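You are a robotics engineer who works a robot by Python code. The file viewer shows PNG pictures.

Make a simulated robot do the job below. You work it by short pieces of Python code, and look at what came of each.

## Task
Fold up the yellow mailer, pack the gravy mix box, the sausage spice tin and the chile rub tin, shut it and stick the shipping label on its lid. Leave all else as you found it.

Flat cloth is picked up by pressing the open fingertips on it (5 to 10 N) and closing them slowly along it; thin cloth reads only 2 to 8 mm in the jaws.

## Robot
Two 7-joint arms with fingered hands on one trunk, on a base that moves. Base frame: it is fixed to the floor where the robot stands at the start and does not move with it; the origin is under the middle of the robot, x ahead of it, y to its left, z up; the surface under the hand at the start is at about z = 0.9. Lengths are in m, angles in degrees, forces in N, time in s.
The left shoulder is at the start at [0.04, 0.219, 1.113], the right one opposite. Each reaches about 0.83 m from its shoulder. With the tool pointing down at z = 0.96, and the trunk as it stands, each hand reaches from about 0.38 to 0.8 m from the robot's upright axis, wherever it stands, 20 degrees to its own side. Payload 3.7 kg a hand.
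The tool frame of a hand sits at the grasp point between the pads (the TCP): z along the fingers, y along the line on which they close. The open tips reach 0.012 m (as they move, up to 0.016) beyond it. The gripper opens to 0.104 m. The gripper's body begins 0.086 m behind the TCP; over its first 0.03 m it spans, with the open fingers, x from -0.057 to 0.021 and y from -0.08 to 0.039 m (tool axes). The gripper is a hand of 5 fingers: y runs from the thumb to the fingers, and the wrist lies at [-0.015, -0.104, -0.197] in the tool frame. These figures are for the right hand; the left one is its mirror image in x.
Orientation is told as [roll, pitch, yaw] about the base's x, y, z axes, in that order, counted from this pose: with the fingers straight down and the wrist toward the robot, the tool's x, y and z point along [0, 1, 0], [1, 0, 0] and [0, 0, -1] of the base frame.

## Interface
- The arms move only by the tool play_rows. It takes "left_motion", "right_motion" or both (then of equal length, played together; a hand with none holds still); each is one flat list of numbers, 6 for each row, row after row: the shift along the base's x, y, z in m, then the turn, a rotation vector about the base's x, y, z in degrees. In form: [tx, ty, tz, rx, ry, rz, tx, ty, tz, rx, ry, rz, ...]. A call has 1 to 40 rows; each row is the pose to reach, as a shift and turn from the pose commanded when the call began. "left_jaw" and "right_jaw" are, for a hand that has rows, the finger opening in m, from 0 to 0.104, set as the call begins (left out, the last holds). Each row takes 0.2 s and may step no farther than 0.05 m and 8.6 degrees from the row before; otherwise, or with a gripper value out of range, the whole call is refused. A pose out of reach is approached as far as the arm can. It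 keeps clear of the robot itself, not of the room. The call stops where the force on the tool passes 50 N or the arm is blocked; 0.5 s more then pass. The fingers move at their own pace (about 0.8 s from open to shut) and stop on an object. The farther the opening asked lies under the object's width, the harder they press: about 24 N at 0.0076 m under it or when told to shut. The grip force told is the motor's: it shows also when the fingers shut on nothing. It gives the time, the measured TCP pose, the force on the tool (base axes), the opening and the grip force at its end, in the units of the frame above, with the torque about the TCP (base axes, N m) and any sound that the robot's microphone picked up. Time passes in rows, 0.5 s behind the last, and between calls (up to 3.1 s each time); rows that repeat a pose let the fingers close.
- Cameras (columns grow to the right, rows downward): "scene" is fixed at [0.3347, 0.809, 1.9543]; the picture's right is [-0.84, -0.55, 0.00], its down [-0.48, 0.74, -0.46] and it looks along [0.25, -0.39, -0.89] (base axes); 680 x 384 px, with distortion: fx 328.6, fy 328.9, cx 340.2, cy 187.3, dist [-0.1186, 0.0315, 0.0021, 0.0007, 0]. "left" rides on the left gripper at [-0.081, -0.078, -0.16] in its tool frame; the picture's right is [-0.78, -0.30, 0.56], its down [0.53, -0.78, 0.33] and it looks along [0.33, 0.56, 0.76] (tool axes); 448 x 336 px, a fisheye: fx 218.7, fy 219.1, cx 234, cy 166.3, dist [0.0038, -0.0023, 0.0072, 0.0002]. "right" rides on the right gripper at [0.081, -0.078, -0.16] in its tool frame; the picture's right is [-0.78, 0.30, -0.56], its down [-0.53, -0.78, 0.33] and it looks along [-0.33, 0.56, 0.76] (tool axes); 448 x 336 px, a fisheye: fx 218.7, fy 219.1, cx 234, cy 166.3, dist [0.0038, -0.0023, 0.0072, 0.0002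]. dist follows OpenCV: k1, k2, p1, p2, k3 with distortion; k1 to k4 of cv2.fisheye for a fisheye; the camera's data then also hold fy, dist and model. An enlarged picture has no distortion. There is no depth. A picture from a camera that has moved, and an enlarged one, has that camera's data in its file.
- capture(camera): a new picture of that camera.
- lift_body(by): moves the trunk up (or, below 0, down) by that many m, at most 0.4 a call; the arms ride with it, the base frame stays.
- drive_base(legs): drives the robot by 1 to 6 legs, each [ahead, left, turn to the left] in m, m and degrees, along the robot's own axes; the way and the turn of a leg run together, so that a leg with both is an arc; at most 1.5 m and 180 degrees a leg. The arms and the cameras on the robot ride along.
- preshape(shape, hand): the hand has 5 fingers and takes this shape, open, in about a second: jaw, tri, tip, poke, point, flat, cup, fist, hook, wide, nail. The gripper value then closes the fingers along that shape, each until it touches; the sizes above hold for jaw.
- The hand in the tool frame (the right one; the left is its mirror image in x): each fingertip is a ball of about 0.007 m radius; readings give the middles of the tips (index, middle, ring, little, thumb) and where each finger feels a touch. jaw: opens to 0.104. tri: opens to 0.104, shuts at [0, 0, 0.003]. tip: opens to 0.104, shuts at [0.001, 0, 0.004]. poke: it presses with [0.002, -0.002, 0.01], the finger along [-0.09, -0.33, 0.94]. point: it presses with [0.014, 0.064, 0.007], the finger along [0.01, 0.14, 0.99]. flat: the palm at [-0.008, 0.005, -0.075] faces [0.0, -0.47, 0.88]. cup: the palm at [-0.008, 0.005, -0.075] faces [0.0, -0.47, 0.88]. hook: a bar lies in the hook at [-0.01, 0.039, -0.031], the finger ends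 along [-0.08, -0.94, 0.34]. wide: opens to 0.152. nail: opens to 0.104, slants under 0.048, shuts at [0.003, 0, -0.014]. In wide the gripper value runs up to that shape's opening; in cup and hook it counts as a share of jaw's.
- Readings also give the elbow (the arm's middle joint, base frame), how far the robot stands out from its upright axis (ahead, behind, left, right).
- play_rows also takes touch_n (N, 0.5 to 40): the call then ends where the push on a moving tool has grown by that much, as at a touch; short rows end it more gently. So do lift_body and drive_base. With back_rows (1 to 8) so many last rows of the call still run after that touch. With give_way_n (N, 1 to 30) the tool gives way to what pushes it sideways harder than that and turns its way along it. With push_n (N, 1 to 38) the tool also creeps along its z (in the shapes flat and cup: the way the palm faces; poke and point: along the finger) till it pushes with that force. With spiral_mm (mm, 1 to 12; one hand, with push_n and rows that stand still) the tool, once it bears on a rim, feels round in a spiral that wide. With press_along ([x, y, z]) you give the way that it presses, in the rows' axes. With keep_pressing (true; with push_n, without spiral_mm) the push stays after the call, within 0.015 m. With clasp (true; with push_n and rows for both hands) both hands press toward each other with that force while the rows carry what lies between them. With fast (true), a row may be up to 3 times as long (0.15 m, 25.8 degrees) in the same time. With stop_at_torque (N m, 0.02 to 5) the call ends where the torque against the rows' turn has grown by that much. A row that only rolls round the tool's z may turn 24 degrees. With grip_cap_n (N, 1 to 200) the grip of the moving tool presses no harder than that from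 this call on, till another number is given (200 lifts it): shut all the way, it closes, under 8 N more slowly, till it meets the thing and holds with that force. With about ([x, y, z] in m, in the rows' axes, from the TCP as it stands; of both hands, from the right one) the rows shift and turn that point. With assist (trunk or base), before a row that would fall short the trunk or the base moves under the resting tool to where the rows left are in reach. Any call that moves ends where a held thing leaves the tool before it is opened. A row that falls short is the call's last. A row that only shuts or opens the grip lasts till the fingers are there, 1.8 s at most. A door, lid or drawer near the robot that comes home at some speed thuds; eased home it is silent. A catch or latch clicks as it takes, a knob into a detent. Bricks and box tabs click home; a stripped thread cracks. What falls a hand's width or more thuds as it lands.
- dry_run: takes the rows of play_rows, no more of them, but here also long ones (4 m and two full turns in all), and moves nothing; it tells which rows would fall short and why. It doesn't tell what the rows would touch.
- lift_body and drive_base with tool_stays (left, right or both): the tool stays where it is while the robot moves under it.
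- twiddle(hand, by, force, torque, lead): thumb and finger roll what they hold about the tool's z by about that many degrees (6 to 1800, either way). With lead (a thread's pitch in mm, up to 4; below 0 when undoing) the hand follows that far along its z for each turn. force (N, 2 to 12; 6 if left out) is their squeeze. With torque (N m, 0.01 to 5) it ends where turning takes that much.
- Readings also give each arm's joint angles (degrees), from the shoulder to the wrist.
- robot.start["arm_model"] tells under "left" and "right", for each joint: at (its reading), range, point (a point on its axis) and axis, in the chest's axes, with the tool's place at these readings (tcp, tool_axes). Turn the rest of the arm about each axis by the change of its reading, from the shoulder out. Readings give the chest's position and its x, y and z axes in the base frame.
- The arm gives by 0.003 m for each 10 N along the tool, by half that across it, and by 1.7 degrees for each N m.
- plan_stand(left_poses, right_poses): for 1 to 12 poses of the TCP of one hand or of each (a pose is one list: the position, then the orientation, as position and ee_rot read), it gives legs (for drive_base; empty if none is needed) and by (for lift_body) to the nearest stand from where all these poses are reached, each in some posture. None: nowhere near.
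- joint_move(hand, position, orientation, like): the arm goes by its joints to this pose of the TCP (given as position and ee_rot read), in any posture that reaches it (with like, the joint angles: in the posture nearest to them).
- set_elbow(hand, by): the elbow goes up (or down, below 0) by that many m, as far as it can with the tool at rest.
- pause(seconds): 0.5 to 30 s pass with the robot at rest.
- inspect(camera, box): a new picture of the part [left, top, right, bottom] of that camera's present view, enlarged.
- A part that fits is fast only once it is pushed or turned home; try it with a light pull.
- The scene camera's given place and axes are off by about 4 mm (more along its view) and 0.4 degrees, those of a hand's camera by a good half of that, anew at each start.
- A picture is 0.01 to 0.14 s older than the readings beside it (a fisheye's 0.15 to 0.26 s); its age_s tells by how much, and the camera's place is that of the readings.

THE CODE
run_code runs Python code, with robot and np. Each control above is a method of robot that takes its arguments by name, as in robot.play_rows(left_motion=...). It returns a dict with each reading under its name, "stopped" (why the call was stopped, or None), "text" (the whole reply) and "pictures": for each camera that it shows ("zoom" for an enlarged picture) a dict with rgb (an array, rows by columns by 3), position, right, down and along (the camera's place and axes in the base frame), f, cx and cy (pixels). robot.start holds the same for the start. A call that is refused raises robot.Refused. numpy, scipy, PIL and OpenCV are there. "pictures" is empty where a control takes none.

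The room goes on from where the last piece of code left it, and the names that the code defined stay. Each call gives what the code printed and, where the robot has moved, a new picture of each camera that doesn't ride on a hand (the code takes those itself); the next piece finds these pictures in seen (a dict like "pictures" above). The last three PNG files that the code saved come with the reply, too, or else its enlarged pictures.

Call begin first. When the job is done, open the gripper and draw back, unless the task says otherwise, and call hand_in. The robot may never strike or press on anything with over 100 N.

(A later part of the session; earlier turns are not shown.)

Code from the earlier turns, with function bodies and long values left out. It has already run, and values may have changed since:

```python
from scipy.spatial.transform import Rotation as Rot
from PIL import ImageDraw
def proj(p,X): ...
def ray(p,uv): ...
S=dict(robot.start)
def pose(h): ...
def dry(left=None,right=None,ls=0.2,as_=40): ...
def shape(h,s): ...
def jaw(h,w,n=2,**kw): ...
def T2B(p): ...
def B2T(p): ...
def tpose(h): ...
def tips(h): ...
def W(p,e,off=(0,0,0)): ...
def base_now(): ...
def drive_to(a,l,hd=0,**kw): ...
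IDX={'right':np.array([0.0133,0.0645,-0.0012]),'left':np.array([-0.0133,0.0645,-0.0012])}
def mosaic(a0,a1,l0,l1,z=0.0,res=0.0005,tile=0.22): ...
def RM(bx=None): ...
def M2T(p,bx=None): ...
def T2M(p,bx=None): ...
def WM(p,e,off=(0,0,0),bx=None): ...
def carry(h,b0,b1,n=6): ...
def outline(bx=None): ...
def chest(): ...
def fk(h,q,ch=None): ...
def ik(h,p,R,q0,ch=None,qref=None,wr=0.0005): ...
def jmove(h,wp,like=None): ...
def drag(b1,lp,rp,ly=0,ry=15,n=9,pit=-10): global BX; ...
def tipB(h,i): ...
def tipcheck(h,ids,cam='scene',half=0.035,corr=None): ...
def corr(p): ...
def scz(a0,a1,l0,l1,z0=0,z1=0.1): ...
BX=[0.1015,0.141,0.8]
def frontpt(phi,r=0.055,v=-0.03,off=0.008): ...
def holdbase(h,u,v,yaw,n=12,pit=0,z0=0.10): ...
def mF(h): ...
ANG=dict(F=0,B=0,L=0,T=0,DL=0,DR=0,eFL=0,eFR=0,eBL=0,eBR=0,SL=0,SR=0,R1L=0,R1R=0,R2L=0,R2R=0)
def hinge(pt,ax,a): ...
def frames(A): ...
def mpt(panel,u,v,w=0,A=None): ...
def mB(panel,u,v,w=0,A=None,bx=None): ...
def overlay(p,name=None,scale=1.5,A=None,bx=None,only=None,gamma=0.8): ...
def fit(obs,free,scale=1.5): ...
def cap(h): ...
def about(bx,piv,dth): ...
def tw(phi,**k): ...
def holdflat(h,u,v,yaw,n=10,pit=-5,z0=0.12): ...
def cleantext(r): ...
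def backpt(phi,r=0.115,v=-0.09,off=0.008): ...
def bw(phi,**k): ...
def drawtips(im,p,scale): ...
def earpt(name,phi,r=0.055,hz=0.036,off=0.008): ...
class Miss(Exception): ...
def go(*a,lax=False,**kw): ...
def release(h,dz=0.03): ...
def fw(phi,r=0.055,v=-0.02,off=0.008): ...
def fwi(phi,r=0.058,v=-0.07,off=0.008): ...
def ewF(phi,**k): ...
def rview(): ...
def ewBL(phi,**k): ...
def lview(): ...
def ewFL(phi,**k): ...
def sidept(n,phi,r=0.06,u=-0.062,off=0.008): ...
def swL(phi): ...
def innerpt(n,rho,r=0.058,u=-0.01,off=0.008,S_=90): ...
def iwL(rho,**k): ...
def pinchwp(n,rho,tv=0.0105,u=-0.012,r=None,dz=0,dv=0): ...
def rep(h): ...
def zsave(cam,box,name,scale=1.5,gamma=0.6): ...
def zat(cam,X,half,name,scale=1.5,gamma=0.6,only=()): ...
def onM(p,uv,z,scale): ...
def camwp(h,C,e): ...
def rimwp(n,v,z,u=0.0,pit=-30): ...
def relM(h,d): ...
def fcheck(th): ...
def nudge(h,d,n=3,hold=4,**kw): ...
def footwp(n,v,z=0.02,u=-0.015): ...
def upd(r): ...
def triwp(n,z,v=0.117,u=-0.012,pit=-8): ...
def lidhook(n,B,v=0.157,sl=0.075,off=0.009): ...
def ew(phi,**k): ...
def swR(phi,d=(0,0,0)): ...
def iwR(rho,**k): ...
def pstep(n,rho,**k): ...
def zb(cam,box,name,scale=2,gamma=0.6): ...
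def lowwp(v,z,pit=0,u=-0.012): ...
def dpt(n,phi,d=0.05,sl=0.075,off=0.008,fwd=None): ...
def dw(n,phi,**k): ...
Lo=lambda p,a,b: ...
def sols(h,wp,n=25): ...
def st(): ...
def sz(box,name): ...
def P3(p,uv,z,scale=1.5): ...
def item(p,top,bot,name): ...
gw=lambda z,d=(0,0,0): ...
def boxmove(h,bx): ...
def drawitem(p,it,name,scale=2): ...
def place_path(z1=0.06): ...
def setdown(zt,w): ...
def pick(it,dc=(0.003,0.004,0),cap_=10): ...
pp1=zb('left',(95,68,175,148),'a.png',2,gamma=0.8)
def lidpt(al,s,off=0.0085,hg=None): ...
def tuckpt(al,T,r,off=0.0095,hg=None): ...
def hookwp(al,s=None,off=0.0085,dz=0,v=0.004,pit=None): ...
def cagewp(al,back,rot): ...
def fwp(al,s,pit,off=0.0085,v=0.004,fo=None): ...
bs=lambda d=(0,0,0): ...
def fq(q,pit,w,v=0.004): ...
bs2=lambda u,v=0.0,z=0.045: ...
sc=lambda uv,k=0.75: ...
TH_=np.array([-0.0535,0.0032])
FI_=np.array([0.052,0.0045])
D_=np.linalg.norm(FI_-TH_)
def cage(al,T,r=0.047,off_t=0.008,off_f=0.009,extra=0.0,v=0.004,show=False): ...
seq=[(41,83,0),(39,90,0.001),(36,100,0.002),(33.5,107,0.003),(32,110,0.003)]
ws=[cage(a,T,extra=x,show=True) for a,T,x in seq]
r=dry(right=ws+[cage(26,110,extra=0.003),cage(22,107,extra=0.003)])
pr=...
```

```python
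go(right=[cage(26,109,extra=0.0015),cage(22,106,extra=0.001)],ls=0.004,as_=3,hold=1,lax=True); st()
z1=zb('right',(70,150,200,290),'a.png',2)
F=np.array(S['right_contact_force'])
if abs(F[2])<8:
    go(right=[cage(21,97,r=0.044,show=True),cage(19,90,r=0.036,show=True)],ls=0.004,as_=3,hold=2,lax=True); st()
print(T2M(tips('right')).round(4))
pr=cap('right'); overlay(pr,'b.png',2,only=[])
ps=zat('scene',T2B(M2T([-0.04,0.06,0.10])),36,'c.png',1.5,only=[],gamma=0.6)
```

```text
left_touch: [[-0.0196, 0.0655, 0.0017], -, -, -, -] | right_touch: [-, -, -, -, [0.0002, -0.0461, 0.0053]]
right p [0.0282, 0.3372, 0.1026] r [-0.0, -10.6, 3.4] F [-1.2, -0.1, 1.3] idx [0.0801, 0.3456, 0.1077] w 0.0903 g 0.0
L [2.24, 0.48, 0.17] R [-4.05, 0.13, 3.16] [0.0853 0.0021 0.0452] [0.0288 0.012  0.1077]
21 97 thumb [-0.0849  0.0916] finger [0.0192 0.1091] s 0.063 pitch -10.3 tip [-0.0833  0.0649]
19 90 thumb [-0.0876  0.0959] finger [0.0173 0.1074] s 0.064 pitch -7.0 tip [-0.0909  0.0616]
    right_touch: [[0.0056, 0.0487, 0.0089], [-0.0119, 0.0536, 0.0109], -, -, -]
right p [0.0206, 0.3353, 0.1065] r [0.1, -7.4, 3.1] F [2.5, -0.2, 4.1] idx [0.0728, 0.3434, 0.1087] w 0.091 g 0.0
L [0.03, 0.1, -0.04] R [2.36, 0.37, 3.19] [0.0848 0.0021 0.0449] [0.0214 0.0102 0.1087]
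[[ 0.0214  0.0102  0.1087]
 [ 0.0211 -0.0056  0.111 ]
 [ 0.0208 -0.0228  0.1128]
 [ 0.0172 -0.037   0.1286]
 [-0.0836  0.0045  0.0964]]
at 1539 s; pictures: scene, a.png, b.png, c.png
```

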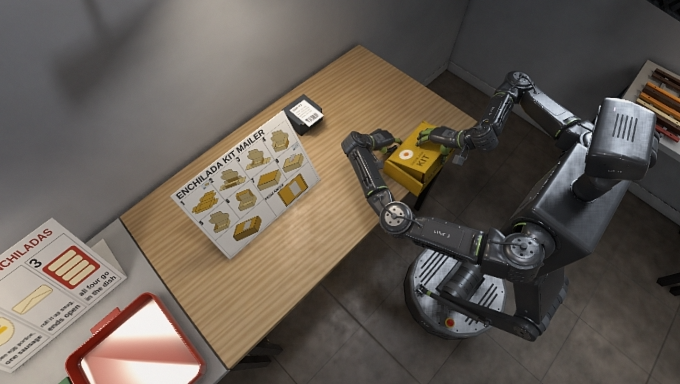

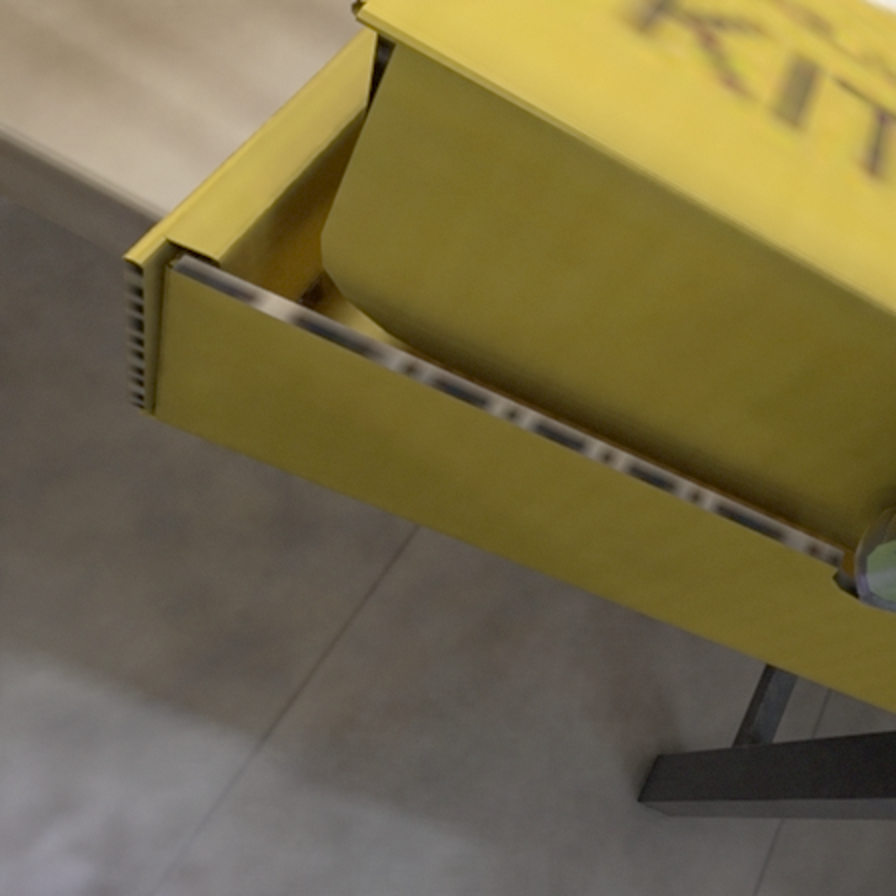

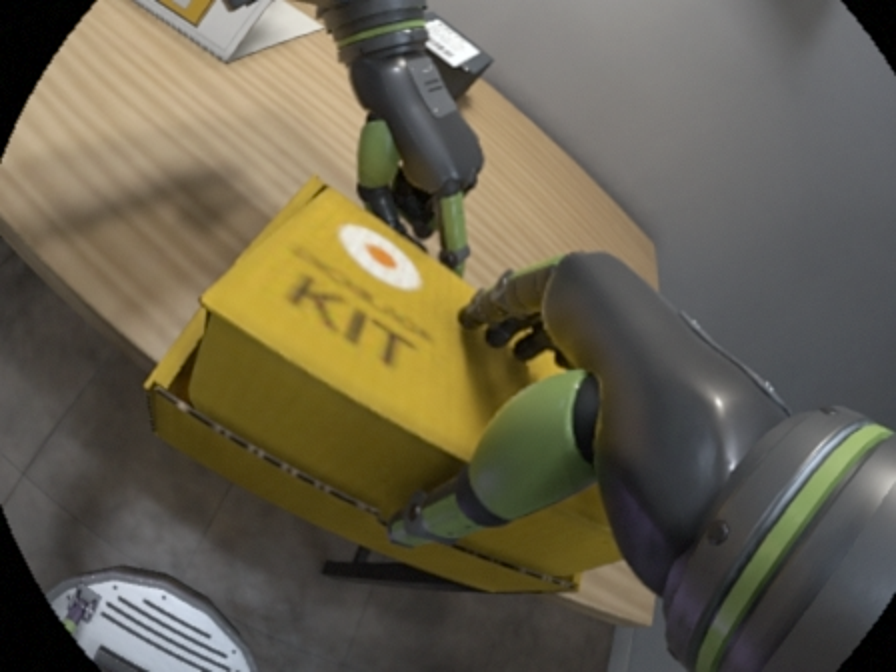

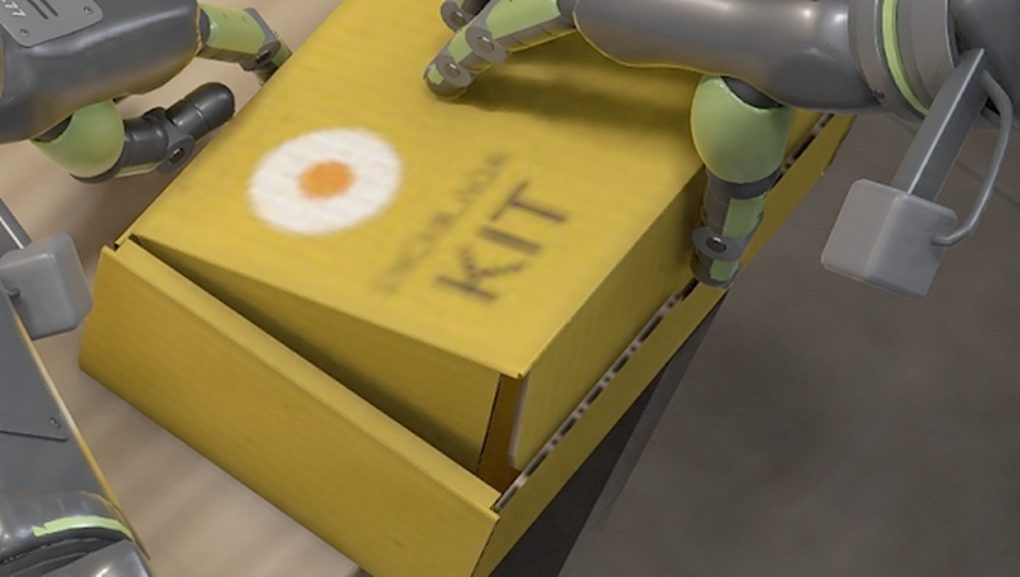

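```python
HG=np.array([0.0705,0.0782])
def fpress(al,s,pit,off=0.008,v=0.006): 
    q=lidpt(al,s,off); return WM([q[0],v,q[1]],[0,pit,0],[0,FI_[0],FI_[1]])
for al,pit in ((16,-3),(11,3),(6,8),(2,10)):
    go(right=[fpress(al,0.056,pit)],ls=0.003,as_=3,hold=2,quiet=True,lax=True); print(al,end=' '); st(); print(S.get('right_touch'))
    if np.linalg.norm(mF('right'))>16: break
pr=cap('right'); overlay(pr,'b.png',2,only=[])
ps=zat('scene',T2B(M2T([-0.01,0.02,0.08])),50,'c.png',1.5,only=[],gamma=0.6)
```

```text
16 L [-0.11, 0.07, -0.08] R [-0.56, 0.55, 4.69] [0.0845 0.0024 0.0451] [0.0203 0.0118 0.1032]
[None, [-0.0096, 0.0524, 0.0121], None, None, None]
11 L [0.31, 0.32, 0.11] R [-0.6, 0.33, 3.97] [0.0846 0.0021 0.0451] [0.0182 0.0099 0.0987]
[None, [-0.0101, 0.0543, 0.0119], None, None, None]
6 L [0.56, -0.1, -0.12] R [0.25, -0.57, 5.65] [0.0847 0.002  0.045 ] [0.0178 0.0111 0.0953]
[None, [-0.0094, 0.0543, 0.0121], None, None, None]
2 L [-0.02, 0.16, 0.16] R [0.65, -1.0, 3.94] [0.0846 0.002  0.045 ] [0.0178 0.0105 0.0905]
[None, [-0.0108, 0.0545, 0.012], None, None, None]
at 1543 s; pictures: scene, b.png, c.png
```

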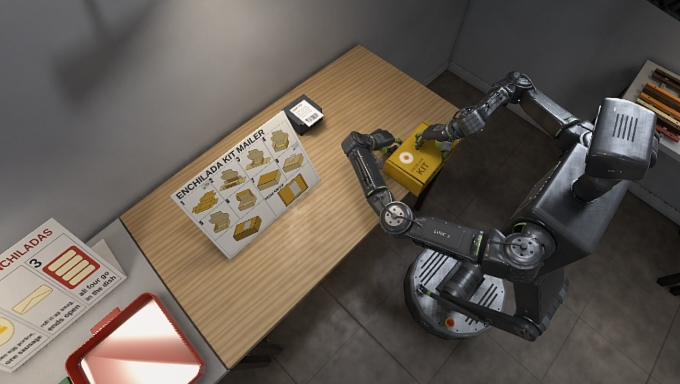

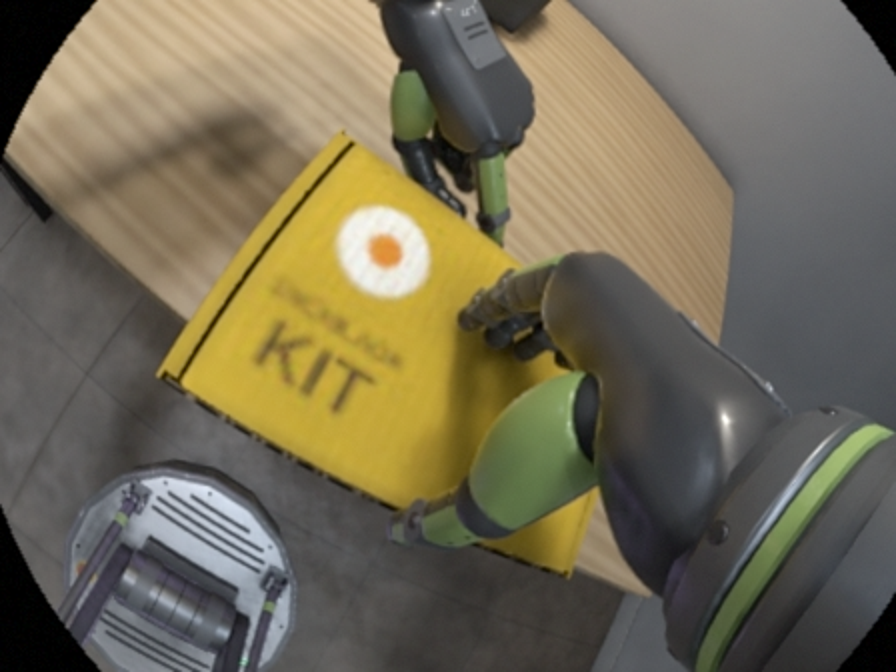

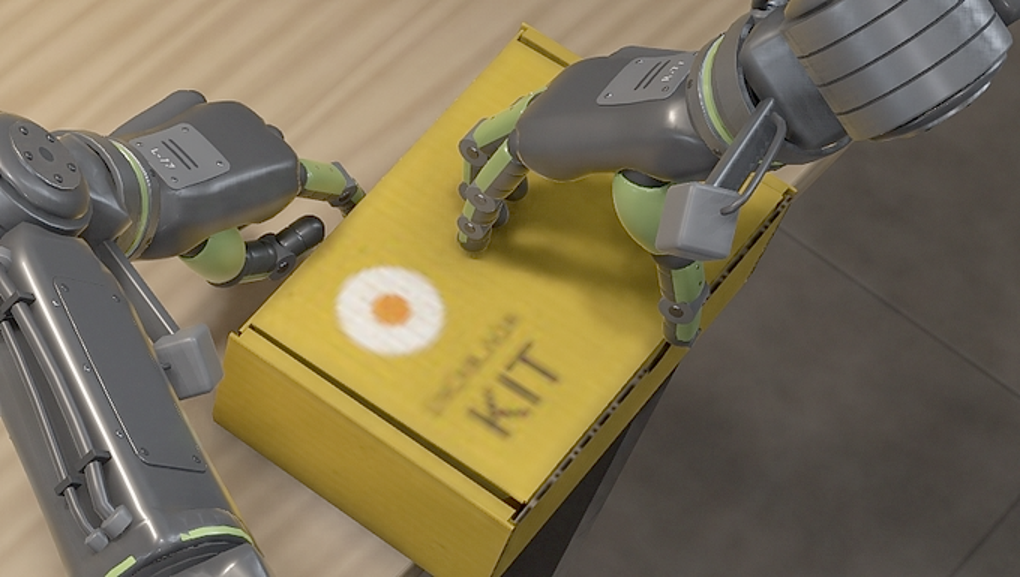

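```python
for i in range(3):
    nudge('right',(0,0,-0.0015),n=2,hold=3); st()
    if mF('right')[2]>9: break
go(left=[relM('left',(0.025,0.02,0.02)),WM([0.10,0.16,0.11],[0,-20,-85],IDX['left']),WM([0.03,0.27,0.10],[0,-30,-60],IDX['left'])],ls=0.02,quiet=True,lax=True)
upd(robot.pause(seconds=30)); st()
upd(robot.pause(seconds=30)); st()
pl=cap('left'); overlay(pl,'a.png',2,only=[])
ps=zat('scene',T2B(M2T([-0.01,0.02,0.06])),50,'c.png',1.5,only=[],gamma=0.6)
```

```text
L [0.43, -0.12, -0.2] R [1.74, -0.63, 4.88] [0.0845 0.0018 0.0449] [0.0184 0.0117 0.0898]
L [0.02, 0.18, -0.49] R [0.96, -0.31, 4.17] [0.0846 0.0022 0.0449] [0.0166 0.0113 0.088 ]
L [0.27, 0.06, 0.04] R [0.7, -0.11, 5.89] [0.0843 0.0021 0.045 ] [0.0172 0.0125 0.0873]
L [0.04, -0.01, 0.06] R [-0.53, -1.31, 6.45] [0.0283 0.2691 0.0979] [0.0169 0.0125 0.0875]
L [-0.05, -0.01, -0.01] R [-0.35, -1.01, 6.34] [0.0284 0.2691 0.0978] [0.0172 0.0126 0.0874]
at 1610 s; pictures: scene, a.png, c.png
```

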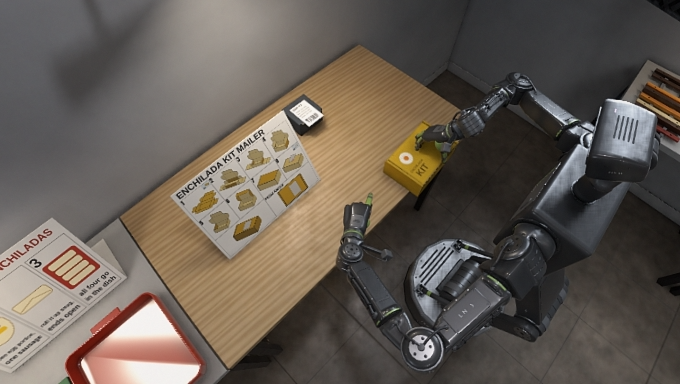

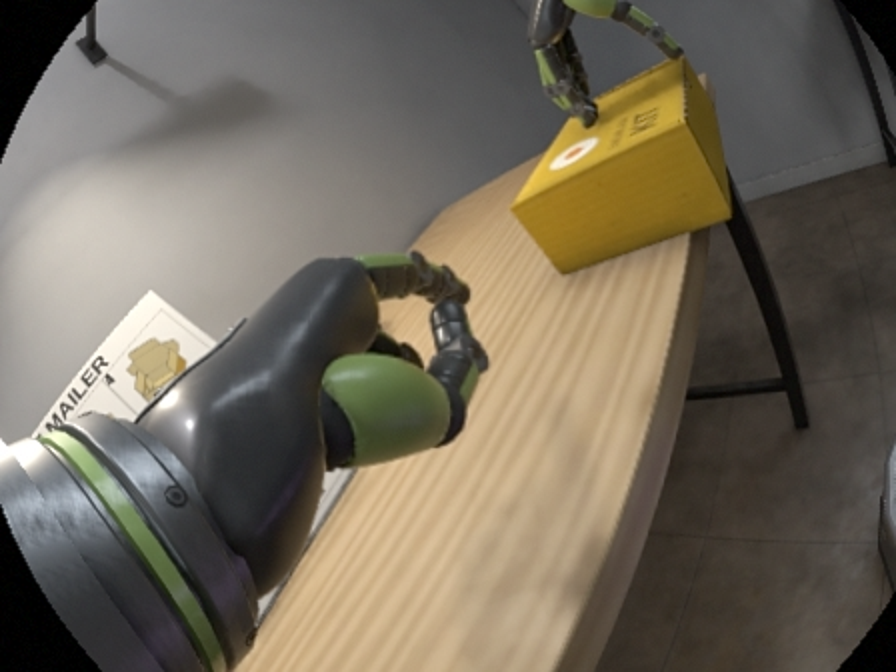

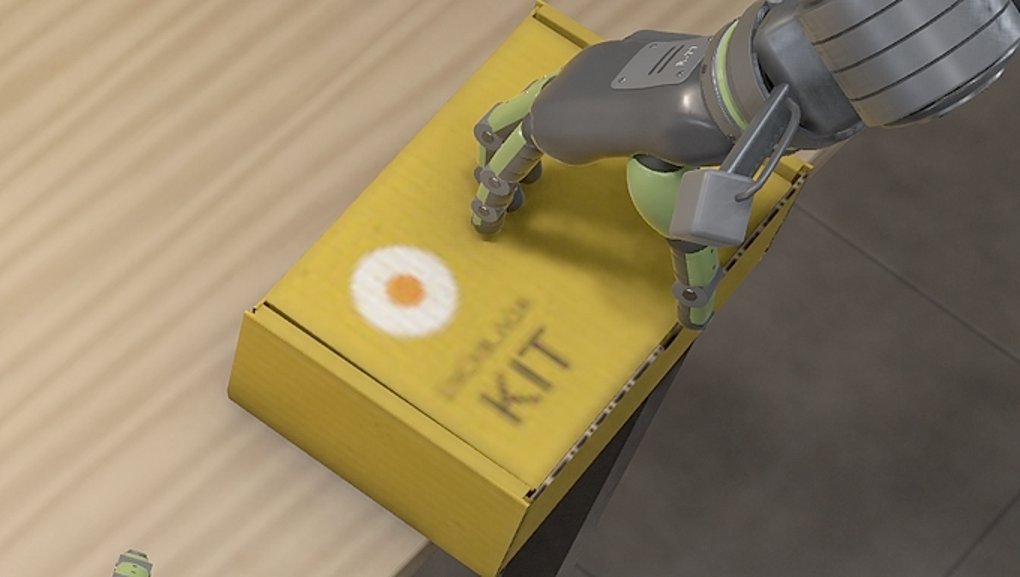

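```python
for i in range(5):
    nudge('right',(0,0,0.0015),n=2,hold=3); print(mF('right'),T2M(tips('right')[1]).round(4))
go(right=[relM('right',(0,0,0.03))],ls=0.005,quiet=True,lax=True)
upd(robot.pause(seconds=5))
pl=cap('left'); overlay(pl,'a.png',2,only=[])
z1=zb('left',(290,20,370,100),'b.png',2)
ps=zat('scene',T2B(M2T([-0.01,0.02,0.06])),50,'c.png',1.5,only=[],gamma=0.6)
```

```text
[-0.22, -0.75, 4.81] [ 0.0185 -0.0043  0.0877]
[-0.09, -0.16, 2.43] [ 0.0177 -0.0046  0.0864]
[-0.03, -0.02, 0.09] [ 0.0163 -0.0046  0.0869]
[-0.05, -0.24, -0.26] [ 0.0165 -0.0062  0.0902]
[0.22, -0.22, 0.04] [ 0.0151 -0.0064  0.0911]
at 1622 s; pictures: scene, a.png, b.png, c.png
```

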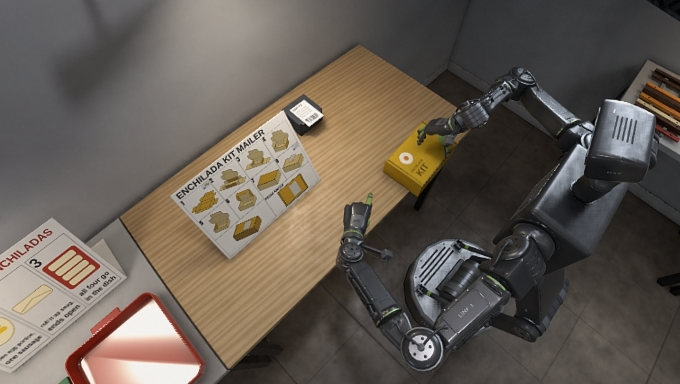

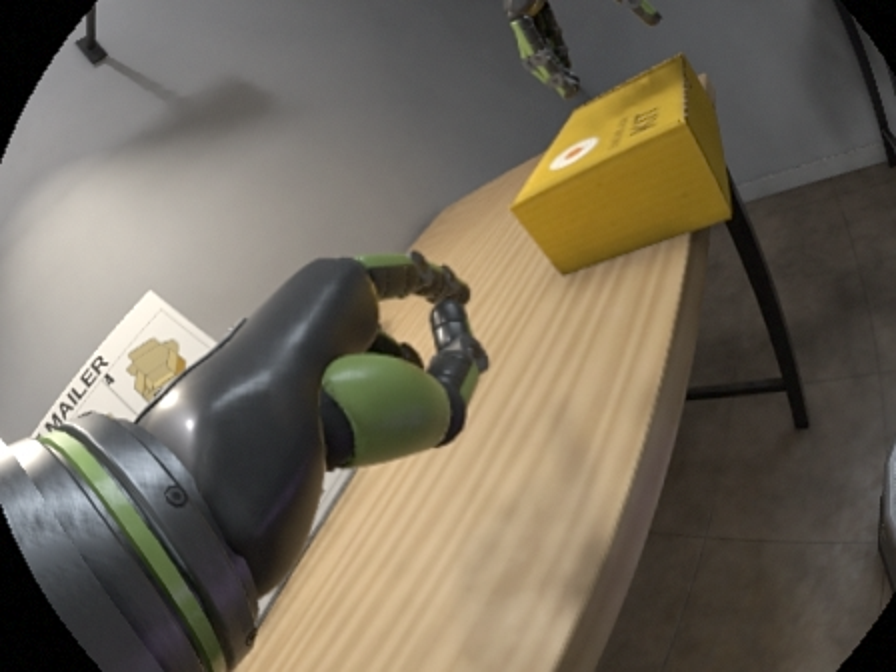

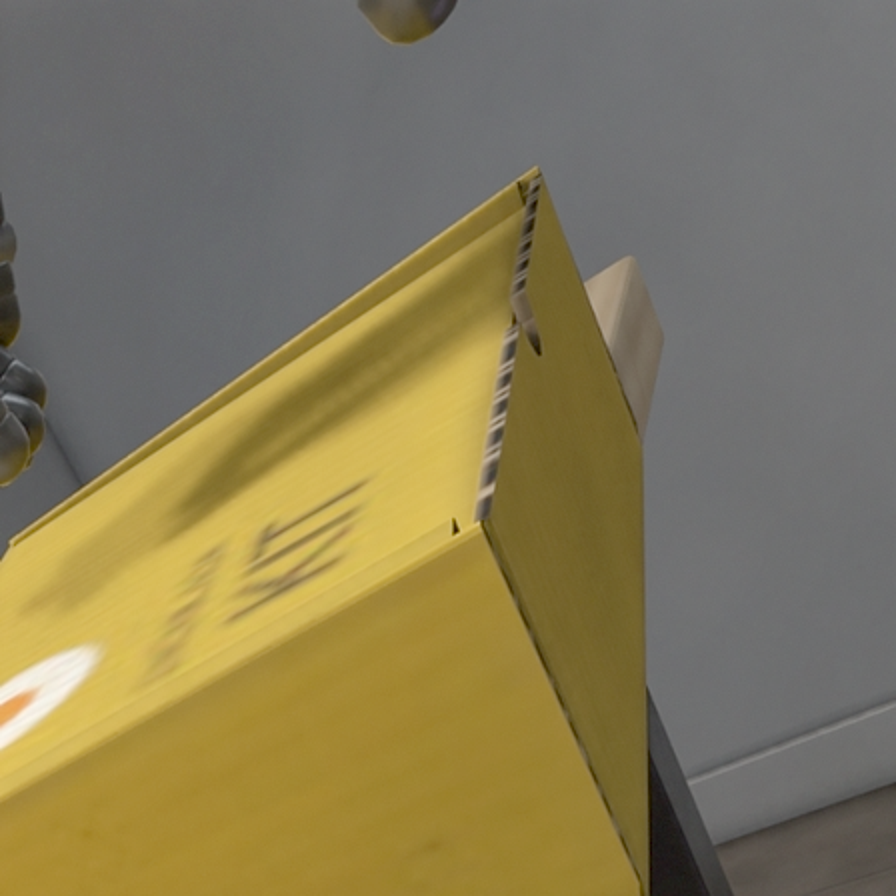

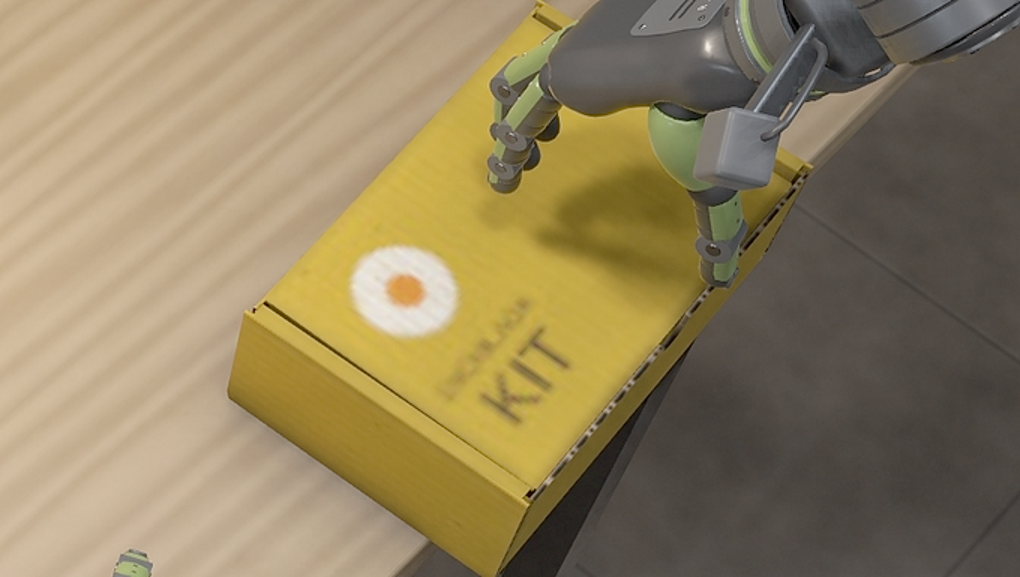

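```python
ANG.update(B=90.5,L=91,T=88)
fit([(ps,'base',0.077,0.1198,(228,394)),(ps,'SL',0.078,0.1973,(246,313)),(ps,'SL',-0.078,0.1973,(528,504)),(ps,'SR',0.078,-0.1973,(539,2)),(ps,'SR',-0.078,-0.1973,(812,168))],['a','l','t'])
def tw(u,v,z,pit=-28): return WM([u,v,z],[0,pit,-BX[2]*0.5],[0,TH_[0],TH_[1]])
w=[tw(-0.105,0.012,0.11,-5),tw(-0.103,0.012,0.055),tw(-0.088,0.012,0.055)]
r=dry(right=w+[tw(-0.03,0.012,0.055)],ls=0.05)
if 'every row' in r['text']:
    go(right=w,ls=0.012,quiet=True,lax=True); print(T2M(tips('right')).round(3))
    go(right=[tw(-0.06,0.012,0.055)],ls=0.004,hold=2,lax=True); st()
    ps=zat('scene',T2B(M2T([0.01,0.02,0.06])),56,'c.png',1.5,only=[],gamma=0.6)
```

```text
{'a': 0.0495, 'l': 0.3299, 't': 3.5966} res mm [1.4, 0.4, 1.5, -1.7, -0.1, -0.5, -0.5, 0.6, -2.0, 1.4]
every row is in reach
right fingertips at the last pose, as now bent (base frame): [[0.507, 0.099, 1.004], [0.504, 0.082, 1.004], [0.5, 0.065, 1.008], [0.489, 0.053, 1.021], [0.414, 0.109, 0.955]]
[[ 0.005  0.015  0.104]
 [ 0.004 -0.002  0.104]
 [ 0.003 -0.018  0.107]
 [-0.007 -0.032  0.121]
 [-0.088  0.013  0.055]]
    right_touch: [-, -, -, -, [-0.0003, -0.0472, 0.0066]]
right p [0.0351, 0.3416, 0.0838] r [0.2, -28.2, 1.4] F [-0.8, 1.0, -0.1] idx [0.0826, 0.3484, 0.1047] w 0.0915 g 0.0
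L [-0.18, -0.14, 0.05] R [-0.94, 0.4, 0.0] [0.0327 0.2706 0.0978] [0.0342 0.0164 0.1047]
at 1627 s; pictures: scene, c.png
```

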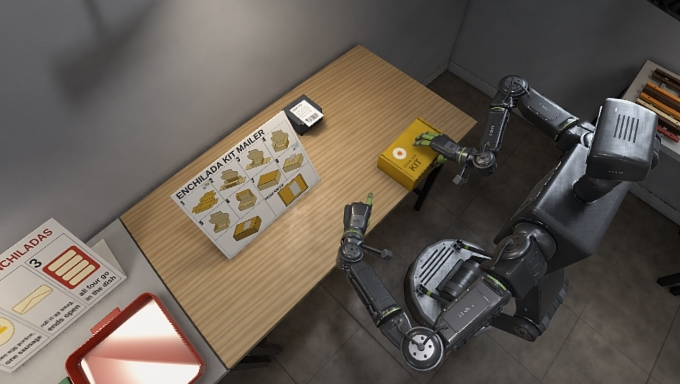

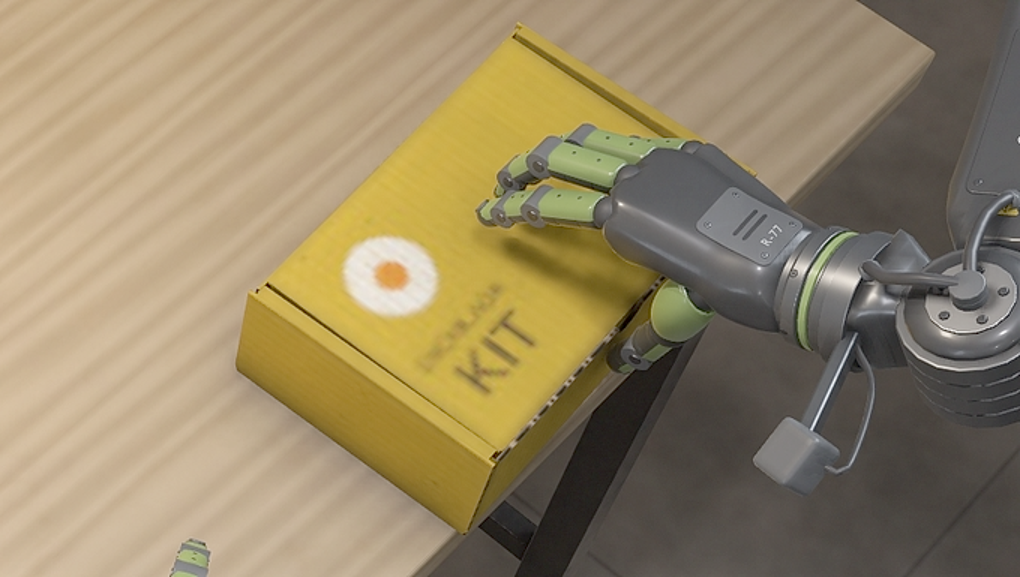

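```python
go(right=[tw(-0.025,0.008,0.055)],ls=0.004,hold=2,lax=True,quiet=True); st()
go(right=[tw(-0.05,0.008,0.06),tw(-0.06,-0.03,0.16,-15)],ls=0.015,quiet=True,lax=True)
go(right=[W([0.05,0.05,0.2],[0,-15,10])],quiet=True,lax=True)
BX[0]=0.108
ps=zat('scene',T2B(M2T([0.0,0.0,0.06])),52,'c.png',1.5,only=[],gamma=0.6)
pp2=sz([276,88,336,140],'a.png')
```

```text
L [-0.0, -0.49, -0.03] R [-1.16, 0.41, 0.42] [0.0327 0.2707 0.0978] [0.0694 0.0124 0.1037]
at 1634 s; pictures: scene, c.png, a.png
```

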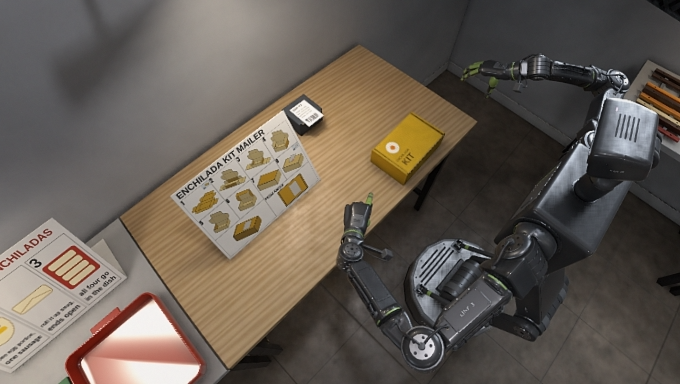

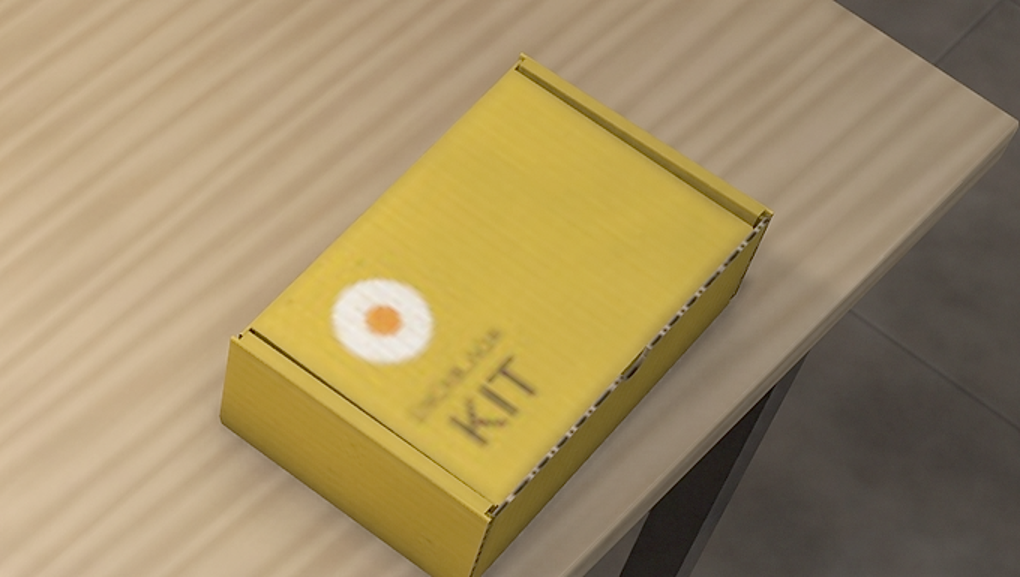

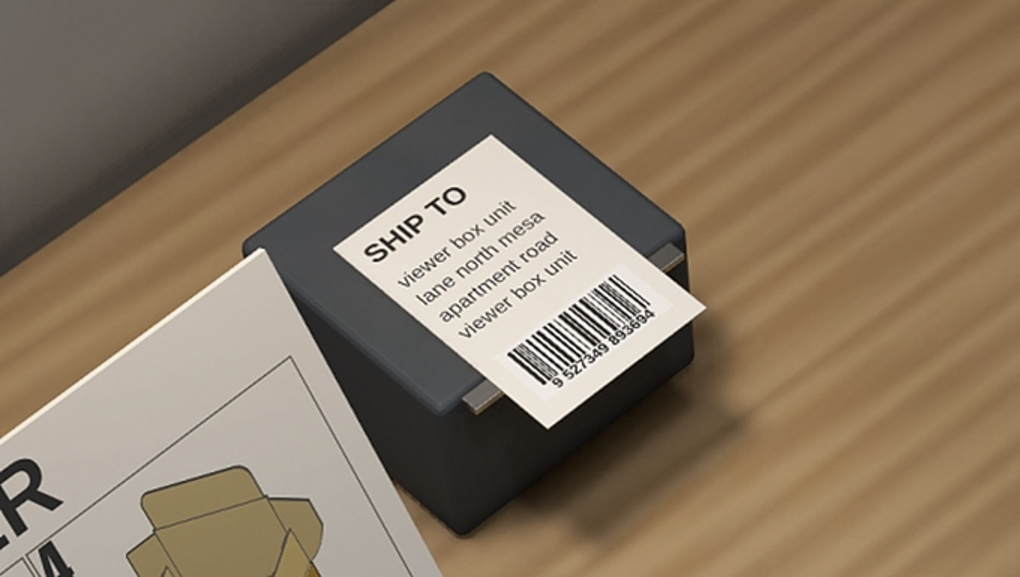

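```python
fit([(ps,'base',0.077,0.1198,(220,419)),(ps,'SL',0.078,0.1973,(232,339)),(ps,'SL',-0.078,0.1973,(490,518)),(ps,'SR',0.078,-0.1973,(523,55)),(ps,'SR',-0.078,-0.1973,(773,214))],['a','l','t'])
def tri2(obs):
    A=np.zeros((3,3)); b=np.zeros(3); L=[]
    for p,uv,s in obs:
        d=np.array(ray(p,np.array(uv)/s-0.5)).reshape(-1,3)[-1]; d=d/np.linalg.norm(d); o=np.array(p['position']); M=np.eye(3)-np.outer(d,d); A+=M; b+=M@o; L.append((M,o))
    X=np.linalg.solve(A,b); return B2T(X).round(4),[round(float(np.linalg.norm(M@(X-o))),4) for M,o in L]
LB={}
for n,a,b in (('bl',(333,247),(236,603)),('br',(492,135),(369,325)),('fr',(706,308),(598,266)),('fl',(548,429),(445,600)),('barL',(473,412),(385,657)),('barR',(684,256),(578,245)),('footR',(694,361),(830,415))):
    LB[n],e=tri2([(pp2,a,1.5),(pp1,b,2)]); print(n,LB[n],e)
```

```text
{'a': 0.112, 'l': 0.3295, 't': 2.4088} res mm [1.7, 0.5, 1.6, -2.0, -0.4, -0.0, -0.8, 0.9, -2.0, 1.1]
bl [0.5372 0.538  0.0771] [0.0002, 0.0002]
br [0.5352 0.4627 0.0776] [0.0, 0.0]
fr [0.4228 0.4647 0.0773] [0.0006, 0.0006]
fl [0.423  0.5406 0.0776] [0.0007, 0.0007]
barL [0.4496 0.5512 0.0736] [0.0, 0.0]
barR [0.4477 0.4519 0.0736] [0.0008, 0.0008]
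footR [0.454  0.4451 0.0042] [0.001, 0.001]
at 1634 s; pictures: none, as the robot has not moved
```

```python
print({k:S[k] for k in S if not k.startswith(('left','right')) and k not in('pictures','text')})
def palmup(tilt=0,yaw=0):
    R=np.array([[0,0,1.],[-1,0,0],[0,-1,0]])   # columns x,y,z
    return Rot.from_euler('z',yaw,degrees=True).as_matrix()@Rot.from_euler('y',tilt,degrees=True).as_matrix()@R
print(palmup(20)[:,2])
for sh in (0.0,0.07):
    print('shift',sh,'palm up pick'); sols('left',W([0.434-sh,0.50,0.0774],palmup(0,-1)),n=20)
print('palm up place'); sols('left',W([0.065,0.31,0.115],palmup(20,2)),n=20)
print('thumb down pick'); sols('left',W([0.434-0.07,0.50,0.0774],[0,-62,-1]),n=20)
print(S['left_joint angles'])
```

```text
{'stopped': None, 'time_s': 1634.2, 'trunk travel left (down, up)': [-0.439, 0.033], 'robot x, y, heading': [-0.0036, 0.1995, -11.8], 'stands out': [0.53, 0.314, 0.593, 0.598], 'chest position': [-0.0042, 0.2009, 1.2048], 'chest axes': [[0.9791, -0.2036, -0.0011], [0.2036, 0.9791, -0.0003], [0.0012, 0.0001, 1.0]], 'arm_model': {'left': {'at': [67.7, 70.36, -15.67, 114.84, 80.82, -111.66, 30.93], 'range': [[-66.0, 170.0], [-23.0, 147.0], [-147.0, 147.0], [2.0, 144.0], [-164.0, 164.0], [-115.0, 115.0], [-172.0, 172.0]], 'point': [[0.0385, 0.1487, 0.0009], [0.0385, 0.2172, 0.001], [0.0681, 0.3069, -0.0109], [0.1491, 0.5142, -0.0229], [0.1986, 0.4856, 0.0541], [0.2809, 0.3902, 0.2082], [0.314, 0.3903, 0.1643]], 'axis': [[0.0, -1.0, -0.0017], [0.3781, -0.0016, 0.9258], [-0.3111, -0.9421, 0.1255], [0.7374, -0.3225, -0.5935], [-0.4134, 0.4794, -0.7742], [-0.4097, -0.8572, -0.312], [-0.6032, -0.002, 0.7976]], 'slides': [False, False, False, False, False, False, False], 'tcp': [0.3856, 0.3757, 0.0111], 'tool_axes': [[-0.0003, 1.0, 0.0023],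 [1.0, 0.0003, 0.0017], [0.0017, 0.0023, -1.0]]}, 'right': {'at': [117.34, 16.88, -71.69, 98.67, -97.16, 106.47, -100.7], 'range': [[-66.0, 170.0], [-23.0, 147.0], [-147.0, 147.0], [2.0, 144.0], [-164.0, 164.0], [-115.0, 115.0], [-172.0, 172.0]], 'point': [[0.0385, -0.1525, 0.0004], [0.0385, -0.221, 0.0003], [0.1193, -0.2488, 0.0421], [0.3099, -0.2953, 0.148], [0.3243, -0.2101, 0.1895], [0.3185, -0.0227, 0.2565], [0.3517, -0.0225, 0.2126]], 'axis': [[0.0, -1.0, -0.0017], [0.4605, 0.0015, -0.8877], [0.8494, -0.2912, 0.4401], [-0.5182, -0.3021, 0.8002], [-0.0291, 0.9412, 0.3365], [-0.7835, 0.1875, -0.5924], [0.6035, 0.0025, -0.7973]], 'slides': [False, False, False, False, False, False, False], 'tcp': [0.4233, -0.0071, 0.0595], 'tool_axes': [[0.0001, 1.0, 0.0032], [1.0, -0.0001, 0.0021], [0.0021, 0.0032, -1.0]]}}, 'stopped in row 14 (right hand)': "the force on the tool changed by as much as was asked; the commanded pose now lies on the row's line, as far along as the tool got", 'stopped in row 12 (right hand)': "the force on the tool changed by as much as was asked; the commanded pose now lies on the row's line, as far along as the tool got", 'stopped in row 8 (left hand)': "the force on the tool changed by as much as was asked; the commanded pose now lies on the row's line, as far along as the tool got", 'stopped in row 8 (right hand)': "the force on the tool changed by as much as was asked; the commanded pose now lies on the row's line, as far along as the tool got", 'stopped in row 11 (left hand)': "the force on the tool changed by as much as was asked; the commanded pose now lies on the row's line, as far along as the tool got", 'cut short': 'leg 1', 'stopped in row 12 (left hand)': "the force on the tool changed by as much as was asked; the commanded pose now lies on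 the row's line, as far along as the tool got", 'stopped in row 7 (left hand)': "the force on the tool changed by as much as was asked; the commanded pose now lies on the row's line, as far along as the tool got", 'stops so far': 8, 'stopped in leg 1': "the robot was blocked (the scanner: something stands in an arm's way); the commanded pose is now the measured one", 'stopped in row 4 (left hand)': "the force on the tool changed by as much as was asked; the commanded pose now lies on the row's line, as far along as the tool got", 'stopped in leg 2': "the robot was blocked (the scanner: something stands in an arm's way); the commanded pose is now the measured one", 'stopped in row 11 (right hand)': "the force on the tool changed by as much as was asked; the commanded pose now lies on the row's line, as far along as the tool got", 'heard': 'click, click', 'stopped in row 10 (left hand)': "the force on the tool changed by as much as was asked; the commanded pose now lies on the row's line, as far along as the tool got", 'stopped in row 2 (right hand)': 'the held thing left the tool; the commanded pose is now the measured one', 'stopped in row 7 (right hand)': 'the held thing left the tool; the commanded pose is now the measured one', 'stopped in row 5 (right hand)': 'the held thing left the tool; the commanded pose is now the measured one', 'stopped in row 9 (left hand)': "the force on the tool changed by as much as was asked; the commanded pose now lies on the row's line, as far along as the tool got", 'stopped in row 9 (right hand)': 'the held thing left the tool; the commanded pose is now the measured one'}
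[ 0.93969262  0.         -0.34202014]
shift 0.0 palm up pick
shift 0.07 palm up pick
[64.4, 16.8, -62.2, 57.2, -155.7, 49.7, 45.5] margin 8.3 elbow 
[68.2, 18.4, -71.2, 57.3, 28.0, -47.8, -128.8] margin 41.4 elbow 
[52.1, -21.0, 25.2, 57.2, 156.0, 49.8, -11.3] margin 2.0 elbow 
[52.0, -21.0, 25.4, 57.3, -23.6, -49.9, 168.1] margin 2.0 elbow 
palm up place
[85.5, 6.8, -90.5, 106.5, -126.9, 96.7, 100.0] margin 18.3 elbow 
[79.2, 6.5, -84.7, 106.5, 47.7, -101.9, -84.2] margin 13.1 elbow 
thumb down pick
[39.6, -6.6, 3.2, 54.7, -0.6, 4.8, -6.5] margin 16.4 elbow 
[44.0, -20.0, 33.1, 55.3, 88.6, -16.9, -123.4] margin 3.0 elbow 
[45.5, 12.3, -38.5, 55.1, -79.5, -23.4, 112.0] margin 35.3 elbow 
[34.5, 82.2, -50.4, 99.0, 151.2, -39.6, -84.2]
at 1634 s; pictures: none, as the robot has not moved
```

```python
go(left=[W([0.08,0.58,0.22],[0,-35,-45],IDX['left']),W([0.13,0.52,0.30],[0,-50,-20])],quiet=True); print(S['left_joint angles'])
shape('left','tri'); jaw('left',0.03,n=3,quiet=True)
wpu=W([0.14,0.51,0.31],palmup(0,-1))
o=sols('left',wpu,n=25)
q=ik('left',*wpu,[75,15,-75,110,35,-90,-110]); print(q)
```

```text
[54.5, 57.4, -37.2, 128.4, 28.7, -51.5, 49.8]
[84.4, 41.0, -60.2, 120.9, -132.1, 97.2, 64.9] margin 17.8 elbow 
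[-35.1, 145.0, 47.1, 121.1, 66.6, -53.5, -87.1] margin 2.0 elbow 
[87.5, 42.2, -64.0, 121.0, 49.2, -95.2, -113.1] margin 19.8 elbow 
[-35.0, 145.0, 47.1, 120.9, -112.8, 53.4, 92.3] margin 2.0 elbow 
(array([  84.1,   40.8,  -59.8,  121. ,   47.5,  -97.6, -115.2]), np.float64(0.0), np.float64(0.0))
at 1641 s; pictures: scene
```

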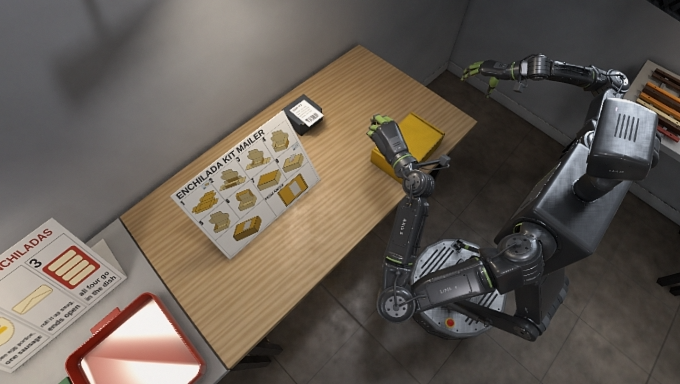

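```python
jmove('left',wpu,q[0])
drive_to(-0.335,0.31,-0.5)
print(B2T(pose('left')[0]).round(3),S['left_fingertips'])
LY=-1.3
def lw(d=(0,0,0),tilt=0): return W(np.array([0.4335,0.5025,0.0774])+d,palmup(tilt,LY),(0,0,0.003))
dry(left=[lw((-0.12,0,0.08)),lw((-0.05,0,0)),lw(),lw((0,0,0.03)),lw((-0.15,0,0.06))],ls=0.05)
```

```text
code207:1: UserWarning: Gimbal lock detected. Setting third angle to zero since it is not possible to uniquely determine all angles.
  jmove('left',wpu,q[0])
left p [0.1401, 0.5092, 0.3098] r [-27.7, 89.9, 151.6] F [-0.2, 0.2, 0.2] idx [0.1437, 0.5181, 0.288] w 0.0297 g 0.1
[92.4, 42.6, -68.0, 120.5, 52.1, -94.0, -111.1] 
base [-0.339  0.312 -0.3  ] None
[0.212 0.471 0.31 ] [[-0.0089, 0.0218, 0.0035], [0.0089, 0.0224, 0.0043], [0.0243, -0.0074, -0.0547], [0.0356, -0.0081, -0.0607], [-0.0002, -0.0233, 0.0033]]
every row is in reach
left fingertips at the last pose, as now bent (base frame): [[0.707, 0.225, 1.014], [0.703, 0.207, 1.014], [0.642, 0.205, 1.043], [0.633, 0.195, 1.044], [0.704, 0.216, 1.059]]
at 1646 s; pictures: scene
```

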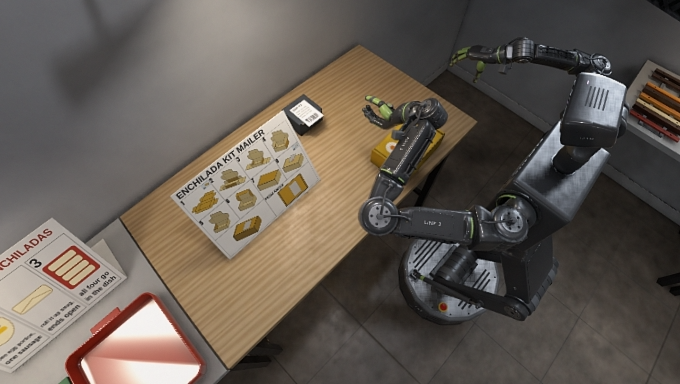

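```python
go(left=[lw((-0.12,0,0.08)),lw((-0.055,0,0.0))],ls=0.02,hold=2); print(tips('left').round(4),S['left_joint angles'])
def drawlab(p,name,scale=2,C=None):
    im=overlay(p,None,scale,only=[],gamma=0.8); d=ImageDraw.Draw(im)
    C=[LB[k] for k in('bl','br','fr','fl','bl')] if C is None else list(C)+[C[0]]
    Q=np.vstack([np.linspace(C[i],C[i+1],6) for i in range(4)]); uv=(proj(p,T2B(Q))+0.5)*scale; d.line([tuple(q) for q in uv],fill=(255,0,0)); im.save(name)
pl=cap('left'); drawlab(pl,'a.png')
dry(right=[W([0.30,0.33,0.13],[0,-45,55])],ls=0.1)
```

```text
left p [0.3766, 0.5047, 0.0774] r [5.5, 89.7, -175.7] F [0.3, 0.4, 0.1] idx [0.3801, 0.5135, 0.0556] w 0.0297 g 0.0
[[0.3801 0.5135 0.0556]
 [0.3806 0.4957 0.055 ]
 [0.3214 0.4815 0.0851]
 [0.3152 0.4704 0.0858]
 [0.38   0.5048 0.1007]] [69.9, 34.4, -79.4, 81.5, 28.9, -53.3, -117.9]
every row is in reach
right fingertips at the last pose, as now bent (base frame): [[0.711, 0.075, 1.064], [0.722, 0.063, 1.064], [0.732, 0.05, 1.068], [0.733, 0.03, 1.078], [0.661, 0.02, 0.99]]
at 1651 s; pictures: scene, a.png
```

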